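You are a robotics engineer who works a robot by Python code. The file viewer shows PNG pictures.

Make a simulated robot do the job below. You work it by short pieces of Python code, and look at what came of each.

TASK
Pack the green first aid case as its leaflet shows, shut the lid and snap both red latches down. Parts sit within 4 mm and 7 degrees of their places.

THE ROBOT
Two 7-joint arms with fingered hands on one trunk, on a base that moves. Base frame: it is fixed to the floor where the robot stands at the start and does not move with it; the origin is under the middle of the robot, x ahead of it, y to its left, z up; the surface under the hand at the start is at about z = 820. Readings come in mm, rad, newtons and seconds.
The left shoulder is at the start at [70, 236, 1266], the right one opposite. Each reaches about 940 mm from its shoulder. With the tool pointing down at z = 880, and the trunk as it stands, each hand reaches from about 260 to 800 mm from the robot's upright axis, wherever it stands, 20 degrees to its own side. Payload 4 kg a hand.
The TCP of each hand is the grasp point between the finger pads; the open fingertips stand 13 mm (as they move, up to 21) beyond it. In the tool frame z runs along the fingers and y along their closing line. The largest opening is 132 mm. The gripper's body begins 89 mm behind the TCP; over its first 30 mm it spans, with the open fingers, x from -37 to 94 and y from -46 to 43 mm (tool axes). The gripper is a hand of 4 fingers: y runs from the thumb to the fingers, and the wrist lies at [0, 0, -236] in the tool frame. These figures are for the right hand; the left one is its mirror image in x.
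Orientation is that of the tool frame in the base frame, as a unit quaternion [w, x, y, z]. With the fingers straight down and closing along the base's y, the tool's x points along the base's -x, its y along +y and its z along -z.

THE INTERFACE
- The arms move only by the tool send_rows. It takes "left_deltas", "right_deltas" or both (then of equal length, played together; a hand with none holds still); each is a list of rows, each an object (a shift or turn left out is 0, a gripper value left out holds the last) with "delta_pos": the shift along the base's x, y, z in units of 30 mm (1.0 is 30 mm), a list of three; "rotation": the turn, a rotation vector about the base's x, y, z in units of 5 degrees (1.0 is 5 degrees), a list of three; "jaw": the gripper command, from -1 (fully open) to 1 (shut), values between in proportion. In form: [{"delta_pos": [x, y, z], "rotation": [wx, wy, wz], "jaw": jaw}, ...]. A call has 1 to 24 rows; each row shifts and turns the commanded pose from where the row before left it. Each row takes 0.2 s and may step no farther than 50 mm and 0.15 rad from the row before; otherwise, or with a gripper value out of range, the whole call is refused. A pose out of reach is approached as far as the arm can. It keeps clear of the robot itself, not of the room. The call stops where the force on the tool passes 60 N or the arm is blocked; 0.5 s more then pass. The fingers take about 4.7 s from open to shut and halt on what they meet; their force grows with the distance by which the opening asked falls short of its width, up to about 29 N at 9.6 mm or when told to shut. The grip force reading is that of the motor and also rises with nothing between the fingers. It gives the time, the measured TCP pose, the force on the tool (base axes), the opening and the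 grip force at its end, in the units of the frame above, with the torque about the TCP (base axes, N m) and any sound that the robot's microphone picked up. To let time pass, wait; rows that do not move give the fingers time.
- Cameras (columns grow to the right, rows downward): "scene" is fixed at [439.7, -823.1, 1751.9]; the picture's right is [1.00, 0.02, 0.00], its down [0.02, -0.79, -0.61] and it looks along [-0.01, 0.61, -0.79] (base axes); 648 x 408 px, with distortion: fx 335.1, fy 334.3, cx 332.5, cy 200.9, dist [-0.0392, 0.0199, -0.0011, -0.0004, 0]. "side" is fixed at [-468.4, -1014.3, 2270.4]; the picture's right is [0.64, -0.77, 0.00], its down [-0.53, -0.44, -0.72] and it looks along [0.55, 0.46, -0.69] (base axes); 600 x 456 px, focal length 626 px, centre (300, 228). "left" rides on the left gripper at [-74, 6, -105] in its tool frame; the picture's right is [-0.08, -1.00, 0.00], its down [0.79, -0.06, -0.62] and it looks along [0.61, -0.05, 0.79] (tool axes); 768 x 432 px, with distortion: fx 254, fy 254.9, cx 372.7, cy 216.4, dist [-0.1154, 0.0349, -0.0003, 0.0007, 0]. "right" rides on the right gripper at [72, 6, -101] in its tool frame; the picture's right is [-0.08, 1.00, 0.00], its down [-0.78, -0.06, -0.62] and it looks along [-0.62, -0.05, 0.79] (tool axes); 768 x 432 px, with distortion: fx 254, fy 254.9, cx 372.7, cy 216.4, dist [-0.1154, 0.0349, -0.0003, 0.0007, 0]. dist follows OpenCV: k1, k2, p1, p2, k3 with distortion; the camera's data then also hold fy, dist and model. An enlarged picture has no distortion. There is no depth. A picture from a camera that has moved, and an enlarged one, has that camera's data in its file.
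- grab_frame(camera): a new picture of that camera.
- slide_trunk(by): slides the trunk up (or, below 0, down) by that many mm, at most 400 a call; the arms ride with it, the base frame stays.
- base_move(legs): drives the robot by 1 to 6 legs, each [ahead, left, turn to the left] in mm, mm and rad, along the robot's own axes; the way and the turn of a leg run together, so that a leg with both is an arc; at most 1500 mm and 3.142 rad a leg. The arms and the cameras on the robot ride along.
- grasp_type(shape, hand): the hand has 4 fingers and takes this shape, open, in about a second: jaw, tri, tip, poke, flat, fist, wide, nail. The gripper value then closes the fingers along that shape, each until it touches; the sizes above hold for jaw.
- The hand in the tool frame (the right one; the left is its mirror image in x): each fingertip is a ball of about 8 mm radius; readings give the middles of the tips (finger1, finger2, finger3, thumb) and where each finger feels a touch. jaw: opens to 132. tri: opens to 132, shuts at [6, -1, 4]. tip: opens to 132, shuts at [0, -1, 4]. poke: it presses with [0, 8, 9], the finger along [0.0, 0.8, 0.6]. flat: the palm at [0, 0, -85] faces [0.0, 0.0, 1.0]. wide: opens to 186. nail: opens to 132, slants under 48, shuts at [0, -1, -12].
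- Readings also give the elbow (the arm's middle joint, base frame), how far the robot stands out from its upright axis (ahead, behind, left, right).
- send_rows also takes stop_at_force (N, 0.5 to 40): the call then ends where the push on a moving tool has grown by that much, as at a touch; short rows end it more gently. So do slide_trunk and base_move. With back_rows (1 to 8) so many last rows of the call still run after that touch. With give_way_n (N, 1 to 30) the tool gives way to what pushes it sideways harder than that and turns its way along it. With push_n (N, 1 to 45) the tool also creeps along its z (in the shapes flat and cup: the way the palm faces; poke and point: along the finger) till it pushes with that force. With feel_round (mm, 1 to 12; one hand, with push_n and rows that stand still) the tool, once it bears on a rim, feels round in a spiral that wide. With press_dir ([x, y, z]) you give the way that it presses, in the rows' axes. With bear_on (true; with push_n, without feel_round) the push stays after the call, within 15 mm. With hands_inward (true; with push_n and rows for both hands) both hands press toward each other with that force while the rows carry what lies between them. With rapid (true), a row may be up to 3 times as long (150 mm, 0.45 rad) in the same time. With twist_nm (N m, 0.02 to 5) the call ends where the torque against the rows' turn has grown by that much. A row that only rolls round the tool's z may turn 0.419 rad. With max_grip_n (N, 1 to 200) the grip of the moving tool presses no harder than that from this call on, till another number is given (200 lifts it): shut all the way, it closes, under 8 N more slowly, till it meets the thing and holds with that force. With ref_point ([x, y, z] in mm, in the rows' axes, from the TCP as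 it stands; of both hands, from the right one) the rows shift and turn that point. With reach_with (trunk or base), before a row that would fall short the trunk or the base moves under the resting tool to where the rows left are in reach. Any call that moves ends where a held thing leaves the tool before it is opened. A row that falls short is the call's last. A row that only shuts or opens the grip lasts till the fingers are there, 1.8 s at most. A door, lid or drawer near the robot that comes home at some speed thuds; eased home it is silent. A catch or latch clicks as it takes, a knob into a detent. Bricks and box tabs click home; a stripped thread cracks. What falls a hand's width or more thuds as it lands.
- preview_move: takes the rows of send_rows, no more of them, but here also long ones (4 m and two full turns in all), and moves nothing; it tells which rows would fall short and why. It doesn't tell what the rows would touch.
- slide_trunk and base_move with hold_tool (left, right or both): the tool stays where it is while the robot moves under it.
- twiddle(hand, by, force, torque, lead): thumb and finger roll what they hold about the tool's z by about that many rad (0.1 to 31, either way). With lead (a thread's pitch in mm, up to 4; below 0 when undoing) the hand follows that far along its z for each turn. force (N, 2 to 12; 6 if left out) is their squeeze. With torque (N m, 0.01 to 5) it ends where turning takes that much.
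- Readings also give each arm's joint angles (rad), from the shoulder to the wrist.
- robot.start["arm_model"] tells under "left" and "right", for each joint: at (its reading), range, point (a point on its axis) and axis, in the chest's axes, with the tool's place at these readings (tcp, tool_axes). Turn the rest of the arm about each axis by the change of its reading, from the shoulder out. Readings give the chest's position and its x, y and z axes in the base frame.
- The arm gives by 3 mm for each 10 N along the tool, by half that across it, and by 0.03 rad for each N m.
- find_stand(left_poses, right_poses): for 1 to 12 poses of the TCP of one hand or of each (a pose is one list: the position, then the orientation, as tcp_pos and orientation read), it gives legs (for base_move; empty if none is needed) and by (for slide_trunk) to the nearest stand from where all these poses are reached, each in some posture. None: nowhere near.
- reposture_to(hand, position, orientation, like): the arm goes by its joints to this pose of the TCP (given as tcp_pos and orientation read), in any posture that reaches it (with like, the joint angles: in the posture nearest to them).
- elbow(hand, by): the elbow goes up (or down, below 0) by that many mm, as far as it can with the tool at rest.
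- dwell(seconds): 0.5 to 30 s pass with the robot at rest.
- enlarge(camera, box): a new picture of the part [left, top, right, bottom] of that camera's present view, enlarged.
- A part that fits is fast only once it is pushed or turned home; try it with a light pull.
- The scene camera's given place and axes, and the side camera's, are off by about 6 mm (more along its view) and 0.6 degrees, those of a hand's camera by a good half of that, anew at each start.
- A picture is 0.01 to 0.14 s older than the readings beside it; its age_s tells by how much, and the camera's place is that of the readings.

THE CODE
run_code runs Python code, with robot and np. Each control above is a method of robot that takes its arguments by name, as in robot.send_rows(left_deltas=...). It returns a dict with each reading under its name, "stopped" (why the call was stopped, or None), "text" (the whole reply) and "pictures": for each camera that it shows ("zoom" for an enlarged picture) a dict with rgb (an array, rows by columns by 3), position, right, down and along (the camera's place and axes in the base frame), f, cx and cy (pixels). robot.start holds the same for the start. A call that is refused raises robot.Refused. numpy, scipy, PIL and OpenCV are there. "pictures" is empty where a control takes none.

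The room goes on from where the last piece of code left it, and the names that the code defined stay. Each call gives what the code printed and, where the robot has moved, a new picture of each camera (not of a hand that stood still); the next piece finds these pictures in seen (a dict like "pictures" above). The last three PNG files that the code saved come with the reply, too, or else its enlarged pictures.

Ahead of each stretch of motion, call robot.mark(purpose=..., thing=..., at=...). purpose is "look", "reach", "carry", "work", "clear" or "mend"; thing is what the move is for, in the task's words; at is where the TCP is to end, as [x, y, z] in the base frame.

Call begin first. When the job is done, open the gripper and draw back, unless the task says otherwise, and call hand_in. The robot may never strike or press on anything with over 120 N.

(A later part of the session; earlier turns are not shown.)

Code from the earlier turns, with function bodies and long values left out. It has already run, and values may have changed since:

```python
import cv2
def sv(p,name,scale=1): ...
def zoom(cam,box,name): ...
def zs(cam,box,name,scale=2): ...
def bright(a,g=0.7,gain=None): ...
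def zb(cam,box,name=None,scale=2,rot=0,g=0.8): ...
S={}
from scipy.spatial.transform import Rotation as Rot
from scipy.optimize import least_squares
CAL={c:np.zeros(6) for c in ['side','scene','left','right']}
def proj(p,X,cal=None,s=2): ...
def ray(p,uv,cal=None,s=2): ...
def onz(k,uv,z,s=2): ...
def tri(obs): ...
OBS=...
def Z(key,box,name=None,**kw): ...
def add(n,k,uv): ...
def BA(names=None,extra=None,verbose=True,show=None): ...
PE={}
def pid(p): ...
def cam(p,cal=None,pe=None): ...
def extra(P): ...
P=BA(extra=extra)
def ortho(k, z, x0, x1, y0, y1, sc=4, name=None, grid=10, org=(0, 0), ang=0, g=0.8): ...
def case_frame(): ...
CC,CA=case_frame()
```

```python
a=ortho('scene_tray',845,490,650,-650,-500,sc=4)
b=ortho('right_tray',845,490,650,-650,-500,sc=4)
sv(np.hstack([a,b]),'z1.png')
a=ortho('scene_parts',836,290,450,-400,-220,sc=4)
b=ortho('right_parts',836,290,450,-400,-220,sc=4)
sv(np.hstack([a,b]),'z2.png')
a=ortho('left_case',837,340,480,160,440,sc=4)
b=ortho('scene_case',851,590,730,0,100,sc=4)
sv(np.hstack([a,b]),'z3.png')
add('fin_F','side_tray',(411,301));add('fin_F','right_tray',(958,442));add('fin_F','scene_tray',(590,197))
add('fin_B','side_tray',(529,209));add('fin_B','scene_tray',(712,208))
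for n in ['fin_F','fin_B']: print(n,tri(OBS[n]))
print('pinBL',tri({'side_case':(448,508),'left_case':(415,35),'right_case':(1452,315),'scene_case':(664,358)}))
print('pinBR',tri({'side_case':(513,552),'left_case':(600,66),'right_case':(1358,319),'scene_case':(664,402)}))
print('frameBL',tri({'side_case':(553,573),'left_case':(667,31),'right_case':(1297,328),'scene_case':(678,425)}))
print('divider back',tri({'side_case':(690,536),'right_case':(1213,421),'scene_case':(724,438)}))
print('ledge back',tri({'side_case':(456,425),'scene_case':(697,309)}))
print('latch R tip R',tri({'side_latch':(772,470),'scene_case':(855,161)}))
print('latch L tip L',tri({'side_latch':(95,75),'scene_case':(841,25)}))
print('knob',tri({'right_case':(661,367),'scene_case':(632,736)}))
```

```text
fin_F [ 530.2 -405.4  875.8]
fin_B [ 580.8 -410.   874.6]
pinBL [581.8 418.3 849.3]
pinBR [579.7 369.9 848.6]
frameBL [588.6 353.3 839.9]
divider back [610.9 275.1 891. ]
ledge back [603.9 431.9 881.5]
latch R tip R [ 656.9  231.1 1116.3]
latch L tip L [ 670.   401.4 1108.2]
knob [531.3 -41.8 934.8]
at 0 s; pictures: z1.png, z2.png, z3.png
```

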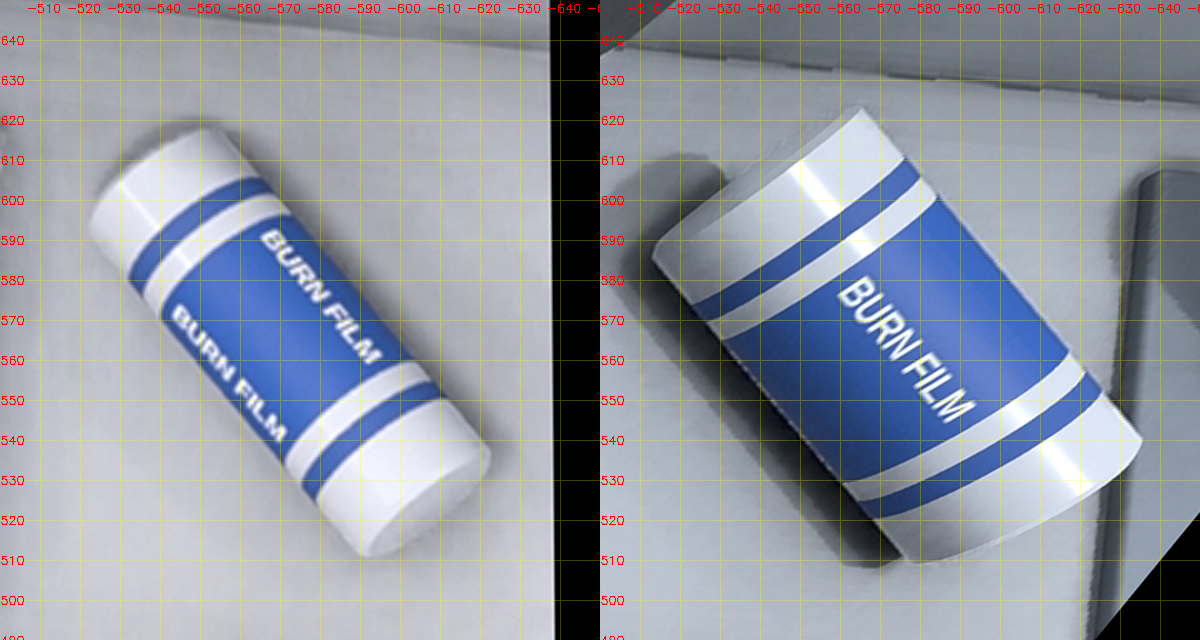

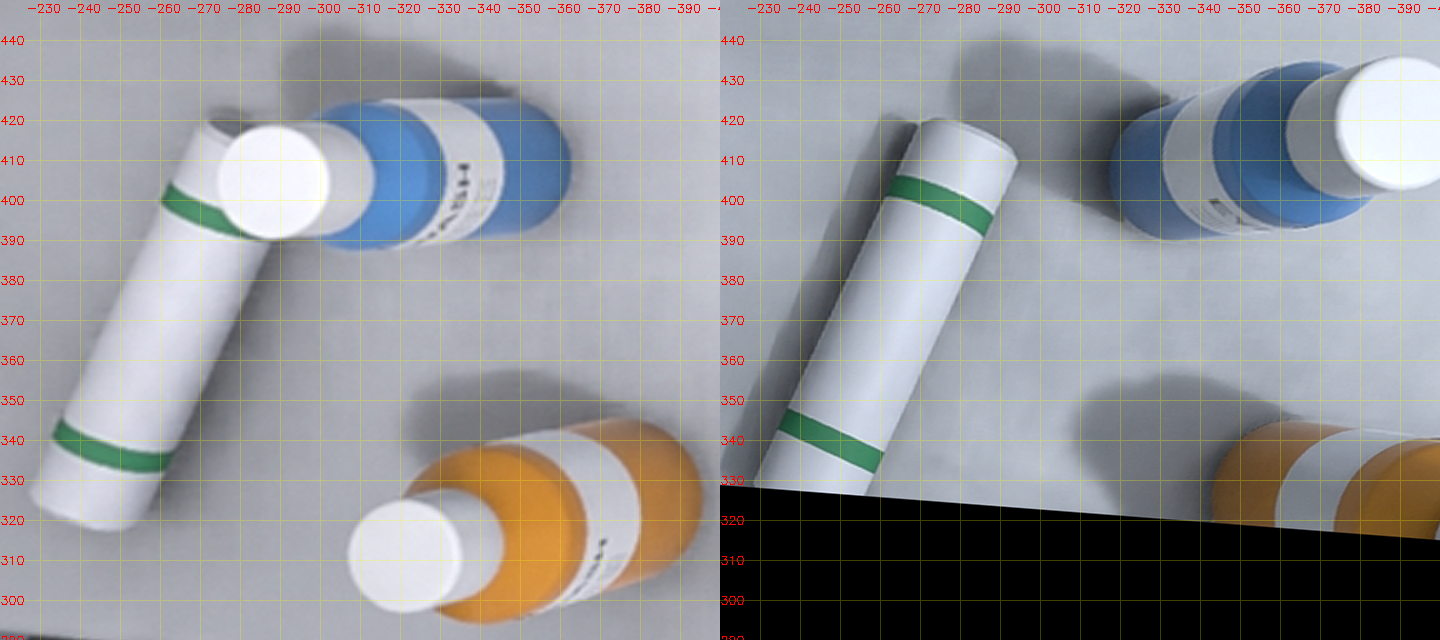

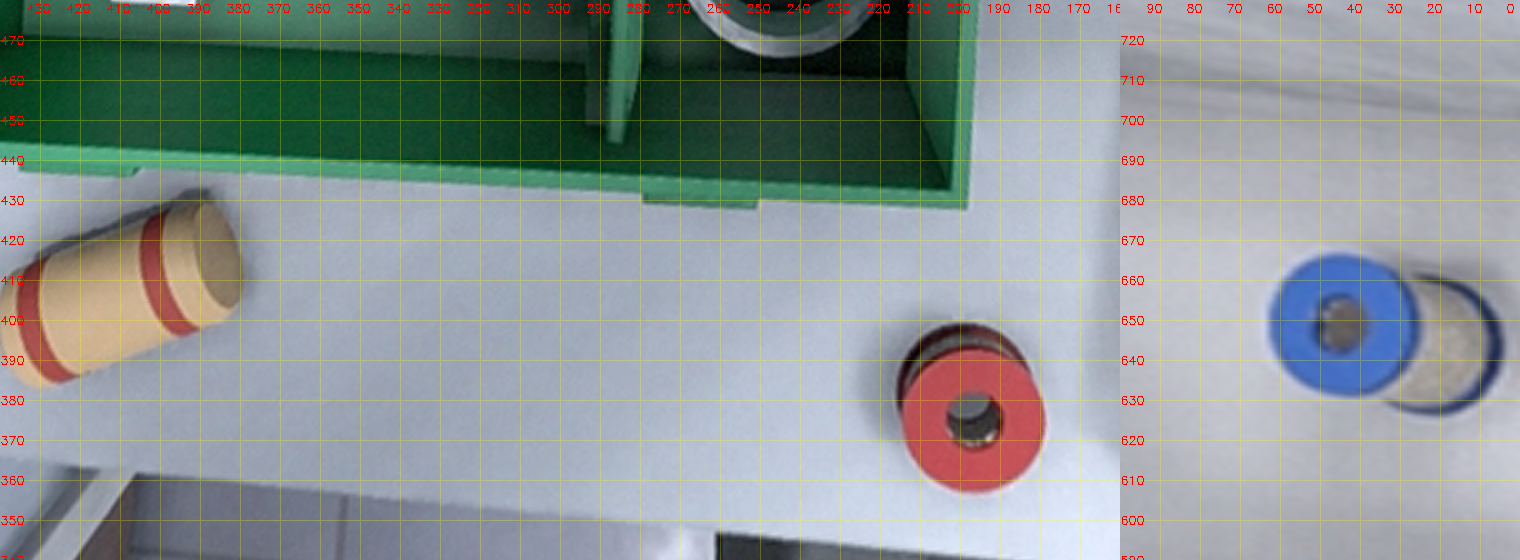

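```python
AM=robot.start['arm_model']
def rv(v): return cv2.Rodrigues(np.array(v,float))[0]
def fk(h,q):
    m=AM[h];R=np.eye(3);t=np.zeros(3);pts=[];axs=[]
    for i in range(7):
        p=np.array(m['point'][i]);a=np.array(m['axis'][i])
        pts.append(R@p+t);axs.append(R@a)
        Ri=rv(a*(q[i]-m['at'][i])); t=R@(p-Ri@p)+t; R=R@Ri
    return R@np.array(m['tcp'])+t,R@np.array(m['tool_axes']).T,np.array(pts),np.array(axs)
R0=np.diag([-1.,1,-1])
def Rz(d): return rv([0,0,np.radians(d)])
def Rx(d): return rv([np.radians(d),0,0])
def Ry(d): return rv([0,np.radians(d),0])
def ori(yaw=0,roll=0,pitch=0): return Rz(yaw)@Rx(roll)@Ry(pitch)@R0   # roll>0: the wrist leans to -y ; pitch<0: the wrist leans to -x
def quat(R):
    x,y,z,w=Rot.from_matrix(R).as_quat(); return [w,x,y,z]
def qR(q): return Rot.from_quat([q[1],q[2],q[3],q[0]]).as_matrix()
def ik(h,pos,R,base=(0,0,0,1266),q0=None):
    B=Rz(base[2]); c=np.array([base[0]+4,base[1]+1,base[3]])
    p=B.T@(np.array(pos)-c);Rt=B.T@R
    m=AM[h];lo,hi=np.array(m['range']).T
    q0=np.clip(np.array(m['at'] if q0 is None else q0,float),lo+1e-3,hi-1e-3)
    def r(q):
        t,Rr,_,_=fk(h,q); return np.concatenate([t-p,300*Rot.from_matrix(Rr@Rt.T).as_rotvec(),0.5*(q-q0)])
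    o=least_squares(r,q0,bounds=(lo,hi),max_nfev=40)
    pts=fk(h,o.x)[2]@B.T+c
    return o.x,np.linalg.norm(o.fun[:6]),pts
def cl(u,v,z):
    c,s=np.cos(CA),np.sin(CA); return np.array([CC[0]+c*u-s*v,CC[1]+s*u+c*v,z])
KP={'filmpick':([566,-573,845],ori(38)),'filmplace':(cl(0,72,847),ori(-3,12)),'pack':(cl(0,3,850),ori(87)),'packpick':([406,-127,850],ori(81)),
'gauze':(cl(0,80,897),ori(-3)),'band':([407,411,838],ori(112)),'band2':([407,411,838],ori(-68)),'orange':([323,-369,915],ori(0)),'bluetape':([648,42,840],ori(0)),'peg':(cl(35,-4,900),ori(0)),'lid':(cl(135,0,1080),ori(87))}
for base in [(0,0,0,1266),(60,110,0,1266),(60,110,0,1166),(80,80,0,1166),(60,60,10,1166),(40,0,15,1166),(0,0,25,1166)]:
    print(base)
    for k,(p,R) in KP.items():
        q,e,pts=ik('right',p,R,base); print('  ',k,round(e,1),np.round(q,2).tolist(),'elbow',pts[3])
print(robot.find_stand(right_poses=[list(map(float,p))+quat(R) for p,R in KP.values()])['text'])
```

```text
(0, 0, 0, 1266)
   filmpick 0.0 [1.64, 0.89, -2.26, 0.91, -1.07, 0.41, -0.55] elbow [ 308.7 -488.8 1263.8]
   filmplace 113.5 [1.22, -0.4, -1.48, 0.79, -1.03, -0.29, 1.07] elbow [ 359.8  -70.2 1164.4]
   pack 107.0 [1.29, -0.4, -1.52, 0.79, -1.24, -0.29, -0.42] elbow [ 366.1  -70.2 1184.8]
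   packpick 0.0 [1.75, 0.47, -2.16, 2.09, -1.05, -0.1, 0.13] elbow [ 389.  -369.3 1306.5]
   gauze 156.4 [1.4, -0.4, -1.56, 0.88, -1.16, -0.18, 1.27] elbow [ 372.6  -70.1 1213.9]
   band 140.6 [1.12, -0.4, -1.48, 1.06, -1.22, -0.47, -0.69] elbow [ 347.8  -70.2 1135.2]
   band2 140.5 [1.12, -0.4, -1.48, 1.06, -1.22, -0.47, 2.45] elbow [ 347.7  -70.2 1135.1]
   orange 0.0 [1.94, 1.45, -2.12, 2.38, -1.41, -0.1, 0.91] elbow [ 139.  -576.5 1275.8]
   bluetape 0.0 [1.58, -0.36, -2.56, 0.61, -0.86, 0.76, 1.25] elbow [ 389.4  -97.4 1243.4]
   peg 109.0 [1.47, -0.4, -1.64, 0.78, -1.23, -0.05, 1.18] elbow [ 375.6  -70.2 1235. ]
   lid 143.0 [2.02, -0.4, -2.19, 0.84, -0.77, 0.74, 0.07] elbow [ 356.1  -75.6 1385.9]
(60, 110, 0, 1266)
   filmpick 0.0 [1.63, 0.97, -2.44, 0.73, -0.99, 0.6, -0.73] elbow [ 344.2 -399.7 1256.3]
   filmplace 23.5 [1.28, -0.4, -1.56, 0.84, -1.23, -0.21, 1.22] elbow [ 425.    39.9 1180.9]
   pack 20.4 [1.34, -0.4, -1.59, 0.84, -1.43, -0.21, -0.29] elbow [ 428.8   39.9 1195.1]
   packpick 0.0 [1.75, 0.88, -2.22, 2.32, -1.11, -0.25, -0.06] elbow [ 370.4 -376.  1291. ]
   gauze 69.3 [1.45, -0.4, -1.61, 0.96, -1.35, -0.11, 1.39] elbow [ 434.8   39.8 1228. ]
   band 62.4 [1.16, -0.4, -1.54, 1.19, -1.44, -0.41, -0.43] elbow [ 412.4   39.9 1145.7]
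   band2 62.3 [1.16, -0.4, -1.54, 1.19, -1.44, -0.41, 2.71] elbow [ 412.4   39.9 1145.7]
   orange 0.0 [1.57, 1.86, -1.72, 2.3, -1.47, -0.09, 0.43] elbow [  61.3 -466.8 1261.5]
   bluetape 0.0 [1.64, 0.15, -2.12, 1.27, -1.07, 0.22, 1.15] elbow [ 477.3 -151.7 1276. ]
   peg 21.5 [1.5, -0.4, -1.68, 0.82, -1.42, 0.0, 1.23] elbow [ 436.3   39.7 1242.8]
   lid 56.8 [2.11, -0.4, -2.28, 0.92, -0.86, 0.9, 0.04] elbow [ 405.9   32.9 1409.6]
(60, 110, 0, 1166)
   filmpick 0.0 [1.86, 1.01, -2.38, 0.76, -1.29, 0.5, -0.91] elbow [ 330.1 -407.8 1203.7]
   filmplace 18.7 [1.59, -0.4, -1.67, 0.97, -1.24, 0.1, 1.46] elbow [ 437.2   39.7 1171.4]
   pack 16.2 [1.62, -0.4, -1.67, 0.97, -1.46, 0.11, -0.14] elbow [ 436.9   39.7 1180.8]
   packpick 0.0 [1.96, 0.95, -2.05, 2.47, -1.3, 0.02, 0.05] elbow [ 342.4 -391.7 1238.2]
   gauze 67.1 [1.76, -0.4, -1.69, 1.05, -1.32, 0.23, 1.54] elbow [ 432.5   39.6 1220.5]
   band 62.9 [1.54, -0.4, -1.6, 1.35, -1.4, -0.03, -0.21] elbow [ 437.    39.8 1157.3]
   band2 62.8 [1.54, -0.4, -1.6, 1.35, -1.4, -0.03, 2.93] elbow [ 437.    39.8 1157.3]
   orange 121.0 [2.46, 1.32, -2.57, 2.27, -1.47, 0.1, 0.84] elbow [ 213.7 -457.5 1228.8]
   bluetape 0.0 [1.82, 0.2, -2.05, 1.38, -1.2, 0.32, 1.18] elbow [ 468.6 -166.2 1237.9]
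   peg 19.5 [1.78, -0.4, -1.77, 0.92, -1.42, 0.32, 1.33] elbow [ 431.5   39.3 1226.9]
   lid 61.2 [2.34, -0.4, -2.48, 0.95, -0.39, 1.19, 0.39] elbow [ 371.1   28.7 1366.1]
(80, 80, 0, 1166)
   filmpick 0.0 [2.08, 1.12, -2.53, 1.09, -1.23, 0.41, -0.72] elbow [ 308.6 -459.3 1227.1]
   filmplace 35.1 [1.57, -0.4, -1.64, 1.04, -1.22, 0.04, 1.51] elbow [ 457.2    9.8 1164.4]
   pack 32.1 [1.61, -0.4, -1.65, 1.05, -1.43, 0.08, -0.06] elbow [ 457.     9.8 1178.6]
   packpick 2.9 [1.7, 0.89, -1.74, 2.51, -1.47, 0.0, 0.2] elbow [ 390.  -406.2 1193.5]
   gauze 83.9 [1.75, -0.4, -1.67, 1.11, -1.29, 0.2, 1.61] elbow [ 452.7    9.7 1219.2]
   band 85.1 [1.52, -0.4, -1.59, 1.38, -1.35, -0.05, -0.18] elbow [ 456.8    9.9 1152.1]
   band2 85.0 [1.52, -0.4, -1.59, 1.38, -1.35, -0.05, 2.96] elbow [ 456.8    9.9 1152.1]
   orange 110.5 [2.55, 1.24, -2.57, 2.51, -1.47, 0.17, 1.12] elbow [ 243.4 -477.6 1259.6]
   bluetape 0.0 [1.81, 0.16, -2.01, 1.42, -1.21, 0.3, 1.26] elbow [ 490.  -182.3 1237.7]
   peg 33.0 [1.78, -0.4, -1.72, 0.99, -1.4, 0.27, 1.42] elbow [ 451.7    9.5 1225.4]
   lid 71.4 [2.35, -0.4, -2.36, 0.99, -0.53, 1.12, 0.34] elbow [ 385.8    1.3 1370.3]
(60, 60, 10, 1166)
   filmpick 0.0 [2.12, 1.43, -2.28, 1.12, -1.46, 0.13, -0.82] elbow [ 298.7 -483.2 1186.2]
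   filmplace 6.2 [1.64, -0.4, -1.77, 0.85, -1.22, 0.21, 1.53] elbow [ 443.9   55.2 1181.3]
   pack 4.0 [1.65, -0.4, -1.75, 0.84, -1.45, 0.2, -0.1] elbow [ 443.5   55.2 1186.8]
   packpick 17.5 [1.72, 1.04, -1.78, 2.51, -1.47, 0.02, 0.23] elbow [ 417.8 -403.7 1190.7]
   gauze 55.2 [1.77, -0.4, -1.77, 0.92, -1.32, 0.3, 1.58] elbow [ 439.    54.3 1223.6]
   band 52.3 [1.56, -0.4, -1.61, 1.2, -1.41, -0.0, -0.17] elbow [ 443.8   55.7 1162.1]
   band2 52.2 [1.56, -0.4, -1.61, 1.2, -1.41, -0.0, 2.97] elbow [ 443.8   55.7 1162. ]
   orange 154.1 [2.45, 1.24, -2.57, 2.51, -1.47, 0.14, 1.3] elbow [ 327.  -459.9 1249.3]
   bluetape 0.0 [1.82, 0.35, -2.02, 1.5, -1.22, 0.26, 1.32] elbow [ 509.6 -194.3 1236.4]
   peg 7.0 [1.84, -0.4, -1.95, 0.84, -1.35, 0.51, 1.43] elbow [ 437.    52.4 1237.9]
   lid 42.9 [2.27, -0.4, -2.57, 0.83, -0.52, 1.26, 0.38] elbow [ 395.1   33.7 1349.2]
(40, 0, 15, 1166)
   filmpick 0.1 [0.08, 1.64, -0.2, 1.33, -1.47, 0.09, -0.64] elbow [ 286.6 -537.4 1185.6]
   filmplace 28.3 [1.68, -0.4, -1.92, 0.78, -1.07, 0.33, 1.61] elbow [ 423.3   27.2 1189.5]
   pack 25.9 [1.7, -0.4, -1.91, 0.78, -1.32, 0.35, -0.04] elbow [ 422.6   27.1 1197.8]
   packpick 7.7 [1.7, 0.93, -1.75, 2.51, -1.47, 0.01, 0.43] elbow [ 459.3 -400.5 1192.7]
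   gauze 76.8 [1.81, -0.4, -1.91, 0.84, -1.19, 0.42, 1.65] elbow [ 417.8   25.8 1229.9]
   band 69.8 [1.56, -0.4, -1.63, 1.06, -1.35, 0.01, -0.23] elbow [ 422.9   28.8 1163.6]
   band2 69.8 [1.56, -0.4, -1.63, 1.06, -1.35, 0.01, 2.91] elbow [ 422.9   28.8 1163.6]
   orange 135.9 [2.49, 1.25, -2.57, 2.51, -1.47, 0.21, 1.37] elbow [ 345.6 -498.5 1249.5]
   bluetape 0.0 [1.81, 0.3, -2.04, 1.39, -1.22, 0.29, 1.34] elbow [ 510.6 -196.8 1233.2]
   peg 28.1 [1.9, -0.4, -2.17, 0.84, -1.11, 0.69, 1.6] elbow [ 415.2   21.6 1251.8]
   lid 63.7 [2.19, -0.4, -2.57, 0.71, -0.64, 1.23, 0.31] elbow [ 389.9    6.4 1327.5]
(0, 0, 25, 1166)
   filmpick 0.0 [1.15, 1.73, -1.29, 1.2, -1.47, 0.11, -0.74] elbow [ 291.6 -508.7 1184.9]
   filmplace 0.0 [1.68, -0.35, -2.1, 0.57, -1.09, 0.54, 1.57] elbow [ 390.2   79.3 1184.9]
   pack 0.0 [1.74, -0.33, -2.19, 0.67, -1.25, 0.62, -0.03] elbow [ 394.5   73.5 1203.2]
   packpick 9.1 [1.79, 1.2, -1.85, 2.51, -1.47, 0.01, 0.32] elbow [ 433.4 -404.  1192.4]
   gauze 37.9 [1.93, -0.4, -2.52, 0.8, -0.71, 0.93, 2.01] elbow [ 371.4   80.6 1254.8]
   band 25.1 [1.63, -0.4, -1.78, 0.8, -1.38, 0.19, -0.3] elbow [ 372.6   93.7 1179.5]
   band2 25.0 [1.63, -0.4, -1.78, 0.8, -1.38, 0.19, 2.84] elbow [ 372.6   93.7 1179.5]
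   orange 182.5 [2.34, 1.27, -2.57, 2.51, -1.47, 0.09, 1.56] elbow [ 395.1 -437.7 1229.6]
   bluetape 0.0 [1.8, 0.54, -2.04, 1.41, -1.26, 0.25, 1.3] elbow [ 506.7 -195.7 1226. ]
   peg 0.0 [1.87, -0.35, -2.45, 0.68, -1.08, 0.92, 1.57] elbow [ 388.3   71.5 1238.5]
   lid 60.5 [2.1, -0.27, -2.57, 0.61, -1.04, 1.16, -0.05] elbow [ 386.7   39.8 1312. ]
legs: [[150.0, 150.0, 0.0], [0.0, 0.0, 0.262]]
by: 100.0
at 0 s; pictures: scene, side
```

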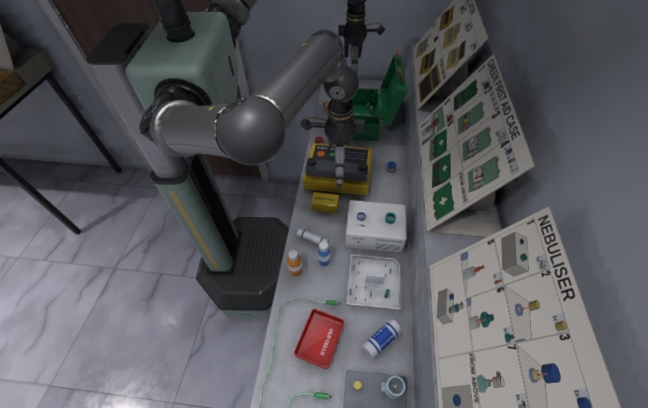

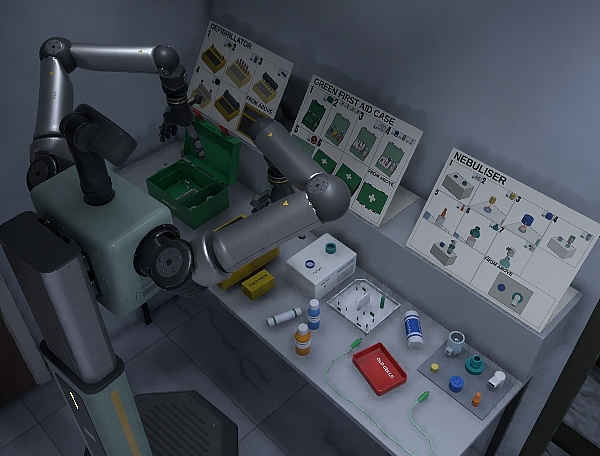

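```python
import time,itertools
def ikf(h,pos,R,base=(0,0,0,1266),q0=None,marg=0.03,n=40):
    B=Rz(base[2]); c=np.array([base[0],base[1],base[3]])+B@np.array([4,1,0.])
    p=B.T@(np.array(pos)-c);Rt=B.T@R
    m=AM[h];lo,hi=np.array(m['range']).T; lo=lo+marg;hi=hi-marg; lo[3]=0.35
    q=np.clip(np.array(m['at'] if q0 is None else q0,float),lo,hi)
    for it in range(n):
        t,Rr,pts,ax=fk(h,q)
        e=np.concatenate([p-t,300*cv2.Rodrigues(Rt@Rr.T)[0].ravel()])
        if np.linalg.norm(e)<0.3: break
        J=np.vstack([np.cross(ax,t-pts).T,300*ax.T]); free=np.ones(7,bool)
        for k in range(3):
            Jf=J*free; dq=Jf.T@np.linalg.solve(Jf@Jf.T+200*np.eye(6),e)
            bad=((q<=lo+1e-9)&(dq<0))|((q>=hi-1e-9)&(dq>0))
            if not bad.any(): break
            free&=~bad
        dq*=min(1,0.3/np.abs(dq).max()); q=np.clip(q+dq,lo,hi)
    return q,np.linalg.norm(e),pts@B.T+c
KP={'filmpick':([566,-573,845],ori(38)),'filmup':([566,-573,1000],ori(38)),'filmplace':(cl(0,72,847),ori(-3,10)),'filmhover':(cl(0,72,980),ori(-3,10)),'pack':(cl(0,3,850),ori(87)),'packh':(cl(0,3,990),ori(87)),'packpick':([406,-127,850],ori(81)),
'gauze':(cl(0,80,897),ori(-3,5)),'gauzeh':(cl(0,80,980),ori(-3,5)),'trayh':(cl(0,36,1000),ori(-3)),'orange':([323,-369,915],ori(0)),'gauzepick':([369,-261,836],ori(-23)),'bluetape':([648,42,840],ori(0)),'peg':(cl(35,-4,900),ori(0))}
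t0=time.time();out=[]
for bx,by,bh,bz in itertools.product([0,50,100],[60,120,180],[10,20,30],[1266,1340]):
    es={k:ikf('right',p,R,(bx,by,bh,bz))[1] for k,(p,R) in KP.items()}
    out.append((sum(es.values()),(bx,by,bh,bz),{k:round(v) for k,v in es.items() if v>1}))
out.sort(key=lambda a:a[0])
for o in out[:25]: print(o[1],o[2])
print(time.time()-t0)
sp=dict(robot.start['pictures']['scene']);sp['cam']='scene'
print('other table leg',onz(sp,(78,232),0,s=1),onz(sp,(120,170),0,s=1),'table leg',onz(S['side_all'],(148,323),0,s=1))
```

```text
(50, 120, 30, 1340) {}
(0, 60, 30, 1340) {}
(100, 180, 20, 1340) {}
(100, 180, 10, 1340) {}
(50, 60, 30, 1340) {}
(0, 120, 30, 1266) {}
(100, 60, 20, 1340) {}
(100, 120, 20, 1340) {}
(0, 60, 30, 1266) {}
(0, 120, 20, 1340) {}
(100, 120, 10, 1340) {}
(50, 120, 20, 1340) {'filmup': 3}
(50, 60, 20, 1340) {'gauze': 8}
(0, 120, 30, 1340) {'filmup': 10}
(50, 180, 30, 1340) {'filmpick': 14}
(50, 120, 30, 1266) {'packpick': 14}
(100, 180, 20, 1266) {'packpick': 15}
(50, 120, 10, 1266) {'filmup': 7, 'gauze': 6, 'gauzeh': 3}
(50, 120, 10, 1340) {'gauze': 12, 'gauzeh': 5}
(100, 180, 10, 1266) {'filmup': 15, 'packpick': 2}
(0, 180, 30, 1266) {'filmpick': 18}
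(0, 120, 20, 1266) {'filmup': 18}
(50, 180, 20, 1340) {'filmpick': 8, 'filmup': 14}
(50, 180, 10, 1340) {'filmpick': 16, 'filmup': 14}
(50, 180, 10, 1266) {'filmpick': 10, 'filmup': 21}
3.555935859680176
other table leg [-1143.8   278.1     0. ] [-1091.1   799.5     0. ] table leg [433.1 625.3   0. ]
at 0 s; pictures: none, as the robot has not moved
```

```python
ST=dict(robot.start)
def cur(h): return np.array(ST[h+'_tcp_pos'],float),qR(ST[h+'_orientation'])
def prev(h,wps,base=None):
    p,R=cur(h);rows=[]
    for w in wps:
        p2,R2=np.array(w[0],float),w[1]
        if base is not None:
            B=Rz(base[2]);p2=B.T@(p2-np.array([base[0],base[1],base[3]-1266]));R2=B.T@R2
        rows.append({'delta_pos':((p2-p)/30).tolist(),'rotation':(np.degrees(Rot.from_matrix(R2@R.T).as_rotvec())/5).tolist()})
        p,R=p2,R2
    try: return robot.preview_move(**{h+'_deltas':rows})['text']
    except robot.Refused as e: return 'REFUSED '+str(e)
paths={'orange':[([330,-369,1000],ori(0)),([323,-369,915],ori(0)),([340,-369,1050],ori(0)),([500,-150,1050],ori(0)),(cl(-40,-83,1030),ori(0)),(cl(-40,-83,920),ori(0))],
'film':[([566,-573,980],ori(38)),([566,-573,845],ori(38)),([566,-573,980],ori(38)),(cl(0,72,980),ori(-3,8)),(cl(0,72,847),ori(-3,8))],
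'pack':[([406,-127,970],ori(81)),([406,-127,850],ori(81)),([406,-127,990],ori(81)),(cl(0,3,990),ori(87)),(cl(0,3,850),ori(87))],
'gauze':[([369,-261,970],ori(-23)),([369,-261,836],ori(-23)),([369,-261,970],ori(-23)),(cl(0,80,980),ori(-3,3)),(cl(0,80,897),ori(-3,3))]}
for base in [(30,50,28,1330),(30,50,28,1266),(60,60,23,1330)]:
    print(base)
    for k,w in paths.items(): print('  ',k,prev('right',w,base))
```

```text
(30, 50, 28, 1330)
   orange right hand would fall short: row 1, 2, 3, 4 (row 1: joint 4, 5 at its end (1 is at the shoulder); short by 380.0 mm and 0.349 rad; another posture of the arm reaches the last pose; with reach_with the robot looks for a place from which the rows are in reach)
right fingertips at the last pose, as now bent (base frame): [[516.0, 30.0, 852.0], [536.0, 19.0, 852.0], [556.0, 8.0, 852.0], [466.0, -113.0, 853.0]]
   film right hand would fall short: row 1, 2, 3, 4 (row 1: joint 3, 5 at its end (1 is at the shoulder); short by 480.0 mm and 0.105 rad; another posture of the arm reaches the last pose; with reach_with the robot looks for a place from which the rows are in reach)
right fingertips at the last pose, as now bent (base frame): [[633.0, 142.0, 789.0], [653.0, 130.0, 789.0], [673.0, 118.0, 789.0], [577.0, 3.0, 770.0]]
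   pack right hand would fall short: row 1, 2, 3, 4 (row 1: joint 4, 5 at its end (1 is at the shoulder); short by 146.0 mm and 0.436 rad; another posture of the arm reaches the last pose; with reach_with the robot looks for a place from which the rows are in reach)
right fingertips at the last pose, as now bent (base frame): [[504.0, 25.0, 782.0], [516.0, 45.0, 782.0], [528.0, 65.0, 782.0], [644.0, -32.0, 783.0]]
   gauze right hand would fall short: row 1, 2, 3, 4 (row 1: joint 4, 5 at its end (1 is at the shoulder); short by 276.0 mm and 0.559 rad; another posture of the arm reaches the last pose; with reach_with the robot looks for a place from which the rows are in reach)
right fingertips at the last pose, as now bent (base frame): [[637.0, 149.0, 832.0], [657.0, 137.0, 833.0], [677.0, 125.0, 833.0], [580.0, 9.0, 826.0]]
(30, 50, 28, 1266)
   orange right hand would fall short: row 1, 2, 3, 4 (row 1: joint 4, 5 at its end (1 is at the shoulder); short by 363.0 mm and 0.349 rad; another posture of the arm reaches the last pose; with reach_with the robot looks for a place from which the rows are in reach)
right fingertips at the last pose, as now bent (base frame): [[516.0, 30.0, 916.0], [536.0, 19.0, 916.0], [556.0, 8.0, 916.0], [466.0, -113.0, 917.0]]
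   film right hand would fall short: row 1, 2, 3, 4 (row 1: joint 3, 5 at its end (1 is at the shoulder); short by 476.0 mm and 0.122 rad; another posture of the arm reaches the last pose; with reach_with the robot looks for a place from which the rows are in reach)
right fingertips at the last pose, as now bent (base frame): [[633.0, 142.0, 853.0], [653.0, 130.0, 853.0], [673.0, 118.0, 853.0], [577.0, 3.0, 834.0]]
   pack right hand would fall short: row 1, 2, 3, 4 (row 1: joint 4, 5 at its end (1 is at the shoulder); short by 133.0 mm and 0.436 rad; another posture of the arm reaches the last pose; with reach_with the robot looks for a place from which the rows are in reach)
right fingertips at the last pose, as now bent (base frame): [[504.0, 25.0, 846.0], [516.0, 45.0, 846.0], [528.0, 65.0, 846.0], [644.0, -32.0, 847.0]]
   gauze right hand would fall short: row 1, 2, 3, 4 (row 1: joint 4, 5 at its end (1 is at the shoulder); short by 260.0 mm and 0.559 rad; another posture of the arm reaches the last pose; with reach_with the robot looks for a place from which the rows are in reach)
right fingertips at the last pose, as now bent (base frame): [[637.0, 149.0, 896.0], [657.0, 137.0, 897.0], [677.0, 125.0, 897.0], [580.0, 9.0, 890.0]]
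(60, 60, 23, 1330)
   orange right hand would fall short: row 1, 2, 3, 4 (row 1: joint 4, 5 at its end (1 is at the shoulder); short by 363.0 mm and 0.297 rad; another posture of the arm reaches the last pose; with reach_with the robot looks for a place from which the rows are in reach)
right fingertips at the last pose, as now bent (base frame): [[480.0, 77.0, 852.0], [501.0, 68.0, 852.0], [522.0, 59.0, 852.0], [443.0, -69.0, 853.0]]
   film right hand would fall short: row 1, 2, 3, 4 (row 1: joint 3, 5 at its end (1 is at the shoulder); short by 442.0 mm and 0.175 rad; another posture of the arm reaches the last pose; with reach_with the robot looks for a place from which the rows are in reach)
right fingertips at the last pose, as now bent (base frame): [[587.0, 199.0, 789.0], [608.0, 189.0, 789.0], [628.0, 179.0, 789.0], [543.0, 56.0, 770.0]]
   pack right hand would fall short: row 1, 2, 3, 4 (row 1: joint 4 at its end (1 is at the shoulder); short by 149.0 mm and 0.489 rad; another posture of the arm reaches the last pose; with reach_with the robot looks for a place from which the rows are in reach)
right fingertips at the last pose, as now bent (base frame): [[469.0, 72.0, 782.0], [479.0, 93.0, 782.0], [489.0, 113.0, 782.0], [613.0, 27.0, 783.0]]
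   gauze right hand would fall short: row 1, 2, 3, 4 (row 1: joint 4, 5 at its end (1 is at the shoulder); short by 267.0 mm and 0.524 rad; another posture of the arm reaches the last pose; with reach_with the robot looks for a place from which the rows are in reach)
right fingertips at the last pose, as now bent (base frame): [[590.0, 206.0, 832.0], [611.0, 196.0, 833.0], [632.0, 186.0, 833.0], [546.0, 62.0, 826.0]]
at 0 s; pictures: scene, side
```

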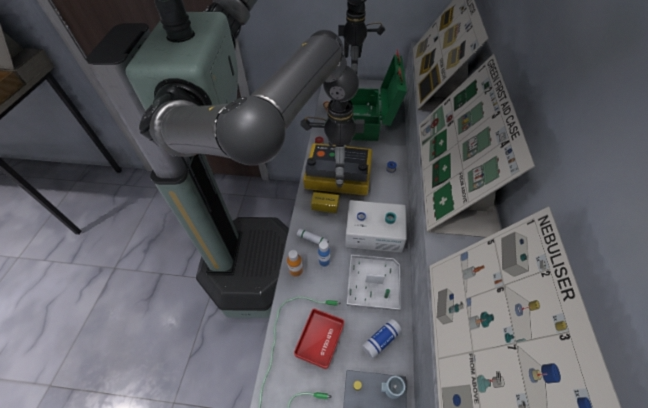

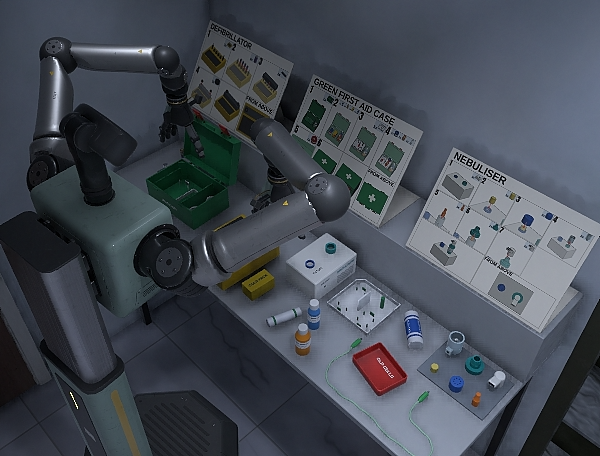

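```python
def track(h,wps,base,q0=None,step=40,p0=None):
    q=np.array(AM[h]['at']) if q0 is None else np.array(q0)
    B=Rz(base[2]); c=np.array([base[0],base[1],base[3]])+B@np.array([4,1,0.])
    t,Rr,_,_=fk(h,q); p=B@t+c;R=B@Rr; errs=[];Q=[];E=[]
    for w in wps:
        p2,R2=np.array(w[0],float),w[1]; dr=Rot.from_matrix(R2@R.T).as_rotvec()
        n=max(1,int(np.ceil(max(np.linalg.norm(p2-p)/step,np.linalg.norm(dr)/0.2))));em=0
        for i in range(1,n+1):
            q,e,pts=ikf(h,p+(p2-p)*i/n,rv(dr*i/n)@R,base,q,marg=0.01,n=8); em=max(em,e)
        errs.append(em);Q.append(q);E.append(pts);p,R=p2,R2
    return errs,Q,E
# flood fill on a grid, tool straight down
from collections import deque
g=50;start=(9,-4,22)
REACH={};q,e,_=ikf('right',np.array(start)*g,ori(0));REACH[start]=q;dq_=deque([start]);tried={}
t0=time.time()
while dq_:
    c=dq_.popleft()
    for d in [(1,0,0),(-1,0,0),(0,1,0),(0,-1,0),(0,0,1),(0,0,-1)]:
        n=tuple(np.add(c,d))
        if n in REACH or not(13<=n[2]<=22) or n[0]<0 or tried.get(n,0)>=3: continue
        tried[n]=tried.get(n,0)+1
        az=np.degrees(np.arctan2(n[1]*g+236,n[0]*g-70))
        q,e,_=ikf('right',np.array(n)*g,ori(az+40),q0=REACH[c],marg=0.01,n=15)
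        if e<1 and np.abs(q-REACH[c])[:6].max()<0.6: REACH[n]=q;dq_.append(n)
print(time.time()-t0)
for z in [21,19,17,15,13]:
    print('z',z*g,' y from 400 to -900')
    for x in range(16,-1,-1): print('%4d '%(x*g)+''.join('#' if (x,y,z) in REACH else ('|' if y==0 else '.') for y in range(8,-19,-1)))
```

```text
9.52796745300293
z 1050  y from 400 to -900
 800 ........|..................
 750 ........|..................
 700 ........|.######...........
 650 .......############........
 600 ......##############.......
 550 .....################.#....
 500 .....###################...
 450 ....##############.######..
 400 ....######################.
 350 ....######################.
 300 ....######......###########
 250 .....####........##########
 200 .....###|.........#########
 150 .....###|.........#########
 100 ......##|..........########
  50 ......##|............######
   0 ......##|.............#####
z 950  y from 400 to -900
 800 ........|..................
 750 ........|..................
 700 ........|########..........
 650 .......############........
 600 ......###############......
 550 .....#################.....
 500 .....##################....
 450 ....####################...
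 400 ....###############..###...
 350 ....#############.#####.##.
 300 .....######.....########.#.
 250 .....####........##########
 200 ......###.........#######.#
 150 .......#|.........#########
 100 ........|.........#########
  50 ........|...........#######
   0 ........|.........#########
z 850  y from 400 to -900
 800 ........|..................
 750 ........|..................
 700 ........|.#######..........
 650 .......############........
 600 ......###############......
 550 ......################.....
 500 .....##################....
 450 .....###################...
 400 ....#####################..
 350 ....#####################..
 300 .....#####################.
 250 .....######....###########.
 200 ......####......##########.
 150 .......##........##########
 100 ........|........##########
  50 ........|........##########
   0 ........|........#########.
z 750  y from 400 to -900
 800 ........|..................
 750 ........|..................
 700 ........|..................
 650 ........|#########.........
 600 .......#############.......
 550 ......################.....
 500 .....##################....
 450 .....###################...
 400 .....###################...
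 350 ....#####################..
 300 ....#####################..
 250 ...#.#####################.
 200 ...#######################.
 150 ...##.####################.
 100 ...###.###################.
  50 ...#####|##..#############.
   0 ...#########.############..
z 650  y from 400 to -900
 800 ........|..................
 750 ........|..................
 700 ........|..................
 650 ........|..................
 600 ........|#########.........
 550 .......#############.......
 500 ......###############......
 450 .....#################.....
 400 ....###################....
 350 ....####################...
 300 ....####################...
 250 ...######################..
 200 ...######################..
 150 ...######################..
 100 ...######################..
  50 ...######################..
   0 ...######################..
at 0 s; pictures: none, as the robot has not moved
```

```python
SEQ={'blue':[([407,-339,1000],ori(0)),([407,-339,915],ori(0)),([420,-320,1040],ori(0)),([500,-130,1050],ori(0)),(cl(38,-83,1030),ori(0)),(cl(38,-83,920),ori(0))],
'orange':[([480,-150,1000],ori(0)),([323,-369,980],ori(0)),([323,-369,915],ori(0)),([330,-369,960],ori(0)),([420,-300,1040],ori(0)),([500,-130,1050],ori(0)),(cl(-40,-83,1030),ori(0)),(cl(-40,-83,920),ori(0))],
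'film':[([520,0,980],ori(20)),([566,-573,940],ori(38)),([566,-573,845],ori(38)),([566,-573,920],ori(38)),([540,-300,980],ori(30)),(cl(0,72,970),ori(-3,8)),(cl(0,72,847),ori(-3,8))],
'pack':[([500,50,980],ori(60)),([406,-127,960],ori(81)),([406,-127,850],ori(81)),([406,-127,975],ori(81)),(cl(0,3,980),ori(87)),(cl(0,3,850),ori(87))],
'tray':[([520,0,980],ori(20)),([555,-408,950],ori(-5)),([555,-408,860],ori(-5)),([555,-408,1000],ori(-5)),(cl(0,36,1000),ori(-3)),(cl(0,36,920),ori(-3))],
'tape':[([648,42,970],ori(0)),([648,42,840],ori(0)),([648,42,970],ori(0)),(cl(35,-4,900),ori(0))],
'gauze':[([480,-100,970],ori(0)),([369,-261,930],ori(-23)),([369,-261,836],ori(-23)),([369,-261,930],ori(-23)),([480,-100,970],ori(0)),(cl(0,80,970),ori(-3,3)),(cl(0,80,897),ori(-3,3))]}
allw=[w for k in SEQ for w in SEQ[k]];alln=[k+str(i) for k in SEQ for i in range(len(SEQ[k]))]
def wallm(base,el=(283,449)):
    e=Rz(base[2])@np.array([el[0],el[1],0])+np.array([base[0],base[1],0]); return 702-0.095*e[0]-e[1]-81
t0=time.time();out=[]
for b in itertools.product([0,50,100],[20,70,120],[12,20,28],[1360,1410,1450]):
    if wallm(b)<-40: continue
    es,Q,E=track('right',allw,b,step=70)
    out.append((sum(e for e in es if e>1),b,round(wallm(b)),{k:round(v) for k,v in zip(alln,es) if v>1.5}))
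    if time.time()-t0>50: print('cut');break
out.sort(key=lambda a:a[0])
for o in out[:20]: print(*o[1:])
print(time.time()-t0)
```

```text
(100, 120, 12, 1450) -24 {'blue0': 10, 'film6': 3, 'gauze6': 4}
(100, 70, 20, 1450) 12 {'blue0': 22, 'film6': 7, 'gauze6': 6}
(50, 70, 28, 1450) 13 {'blue0': 43}
(100, 120, 20, 1450) -38 {'blue0': 43}
(50, 120, 20, 1450) -33 {'blue0': 33, 'film2': 12}
(100, 120, 12, 1410) -24 {'blue0': 40, 'pack3': 2, 'gauze6': 4}
(50, 120, 20, 1410) -33 {'blue0': 46}
(100, 70, 28, 1450) 8 {'blue0': 43, 'orange5': 2, 'pack3': 4}
(50, 120, 12, 1410) -19 {'blue0': 23, 'film6': 9, 'gauze5': 8, 'gauze6': 12}
(0, 70, 28, 1410) 18 {'blue0': 51}
(0, 70, 28, 1450) 18 {'blue0': 37, 'film2': 7, 'film6': 7, 'gauze6': 9}
(50, 70, 28, 1410) 13 {'blue0': 55, 'pack3': 5}
(0, 120, 20, 1410) -28 {'blue0': 34, 'film2': 22, 'film3': 5}
(50, 120, 28, 1450) -37 {'blue0': 48, 'film2': 14}
(50, 120, 12, 1450) -19 {'film2': 15, 'film6': 19, 'pack5': 4, 'tray5': 4, 'gauze5': 10, 'gauze6': 11}
(50, 20, 28, 1410) 63 {'blue0': 34, 'orange5': 2, 'film6': 9, 'pack3': 5, 'gauze5': 4, 'gauze6': 17}
(50, 70, 20, 1410) 17 {'blue0': 41, 'film6': 8, 'gauze5': 6, 'gauze6': 19}
(50, 70, 20, 1450) 17 {'blue0': 11, 'film6': 20, 'pack5': 2, 'tray5': 5, 'gauze5': 12, 'gauze6': 28}
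(100, 120, 20, 1410) -38 {'blue0': 55, 'pack1': 6, 'pack3': 16, 'pack4': 9}
(100, 70, 20, 1410) 12 {'blue0': 34, 'blue3': 6, 'orange5': 8, 'pack1': 10, 'pack3': 20, 'gauze6': 6}
21.11292028427124
at 0 s; pictures: none, as the robot has not moved
```

```python
Z('scene_floor',[0,100,330,330],'z1.png')
for b in [(50,60,29,1430),(60,50,30,1430)]:
    print(b,wallm(b))
    for k,w in SEQ.items(): print('  ',k,prev('right',[([480,-100,1050],ori(0))]+w,b).split('\n')[0])
```

```text
(50, 60, 29, 1430) 23.510032489862738
   blue every row is in reach
   orange every row is in reach
   film every row is in reach
   pack every row is in reach
   tray every row is in reach
   tape every row is in reach
   gauze every row is in reach
(60, 50, 30, 1430) 32.99900072004243
   blue every row is in reach
   orange every row is in reach
   film every row is in reach
   pack right hand would fall short: row 5 (row 5: joint 4 at its end (1 is at the shoulder); short by 6.0 mm and 0.0 rad; another posture of the arm reaches the last pose; with reach_with the robot looks for a place from which the rows are in reach)
   tray every row is in reach
   tape every row is in reach
   gauze every row is in reach
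at 0 s; pictures: scene, side, z1.png
```

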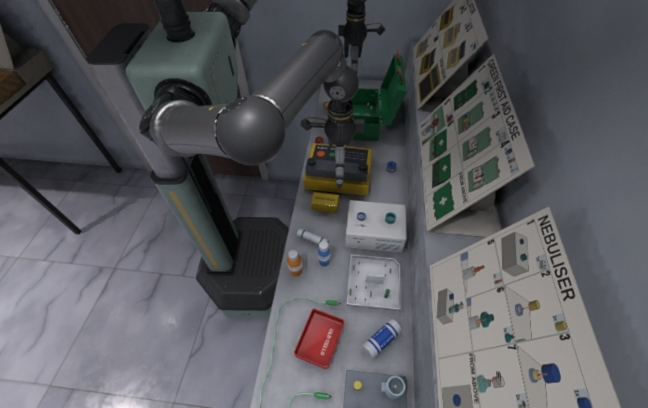

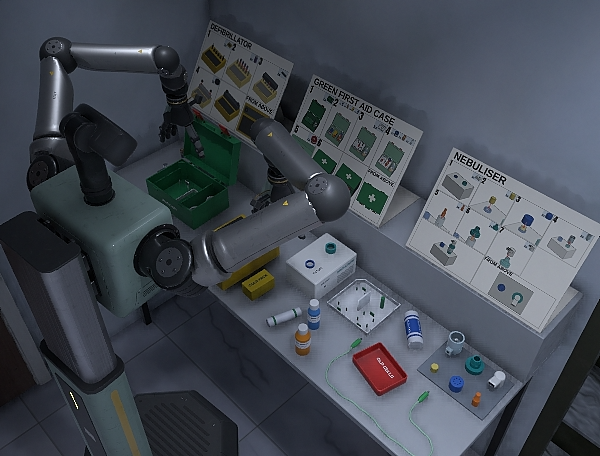

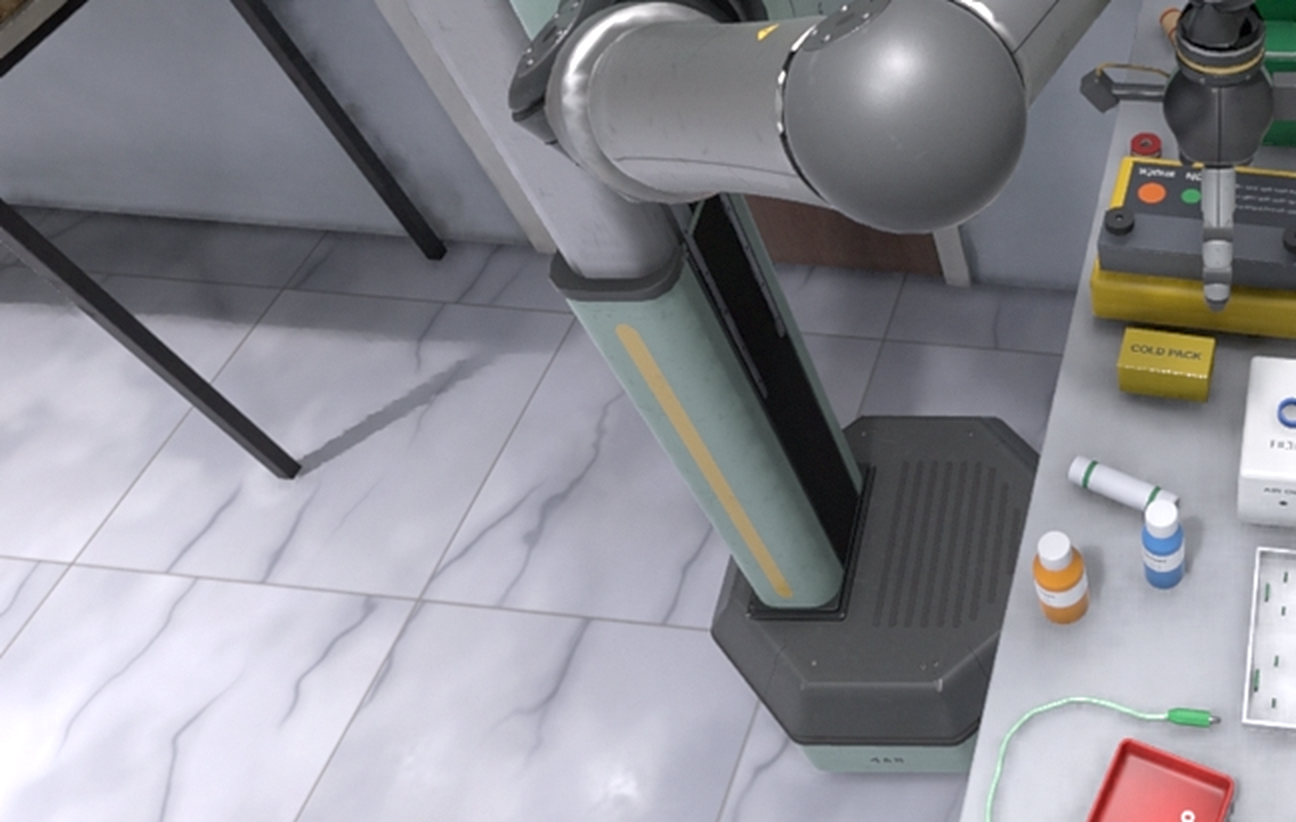

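```python
for uv in [(975,283),(1072,291),(20,205),(530,246),(947,286),(970,287)]: print(uv,onz('scene_floor',uv,0))
print(onz('left_case',(610,768),0))
b=(50,55,29,1430)
for tgt in [(364,518,1127),(380,520,1127),(370,500,1127),(350,480,1100),(400,560,1127),(340,470,1050)]:
    es,Q,E=track('left',[(tgt,ori(112))],b); e=E[-1][3]
    print(tgt,np.round(es,1),np.round(Q[-1],2).tolist(),e,702-0.095*e[0]-e[1]-81)
es,Q,E=track('left',[([407,411,838],ori(112)),(cl(-40,-4,900),ori(177)),([375,197,835],ori(177)),(cl(35,-4,930),ori(177)),(cl(0,0,960),ori(177)),(cl(135,0,1085),ori(87,0,-20))],b)
for e,q,pts in zip(es,Q,E): print(round(e,1),np.round(q,2).tolist(),pts[3])
```

```text
(975, 283) [-10.  717.3   0. ]
(1072, 291) [184.  697.5   0. ]
(20, 205) [-2047.3   922.6     0. ]
(530, 246) [-930.4  811.8    0. ]
(947, 286) [-64.5 709.    0. ]
(970, 287) [-18.6 706.7   0. ]
[-87.9 724.4   0. ]
(364, 518, 1127) [0.] [1.95, 0.78, -2.07, 1.91, -1.27, 0.18, -0.61] [ 107.2  615.1 1515.5] -4.255436245324745
(380, 520, 1127) [0.] [1.93, 0.75, -2.06, 1.85, -1.27, 0.19, -0.63] [ 120.4  610.3 1515.1] -0.7509916898757183
(370, 500, 1127) [0.] [1.94, 0.75, -2.05, 1.93, -1.27, 0.18, -0.55] [ 119.   610.5 1516.5] -0.7760090391593621
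(350, 480, 1100) [0.] [1.9, 0.76, -2.07, 2.02, -1.23, 0.1, -0.48] [ 117.2  614.3 1504. ] -4.4442191266290365
(400, 560, 1127) [0.] [1.92, 0.72, -2.08, 1.68, -1.28, 0.23, -0.77] [ 127.9  608.1 1512.1] 0.7914203154459756
(340, 470, 1050) [0.] [1.8, 0.75, -2.11, 2.02, -1.16, -0.01, -0.47] [ 126.3  615.8 1477. ] -6.815349640958857
0.0 [1.31, 0.37, -2.12, 1.43, -0.9, -0.16, -0.62] [ 226.5  536.9 1328.5]
0.0 [1.24, 0.12, -1.78, 1.19, -1.22, -0.2, 0.5] [ 277.8  465.4 1313.8]
0.0 [1.04, 0.08, -1.86, 1.49, -1.19, -0.5, 0.84] [ 257.2  436.6 1246.9]
0.3 [1.3, -0.11, -1.79, 0.74, -1.25, -0.04, 0.32] [ 317.2  393.3 1334.8]
0.1 [1.34, 0.06, -1.72, 1.08, -1.32, -0.13, 0.47] [ 297.8  449.9 1346.8]
40.0 [1.54, -0.39, -1.8, 0.47, -1.46, -0.15, -1.27] [ 344.7  304.8 1415.2]
at 0 s; pictures: none, as the robot has not moved
```

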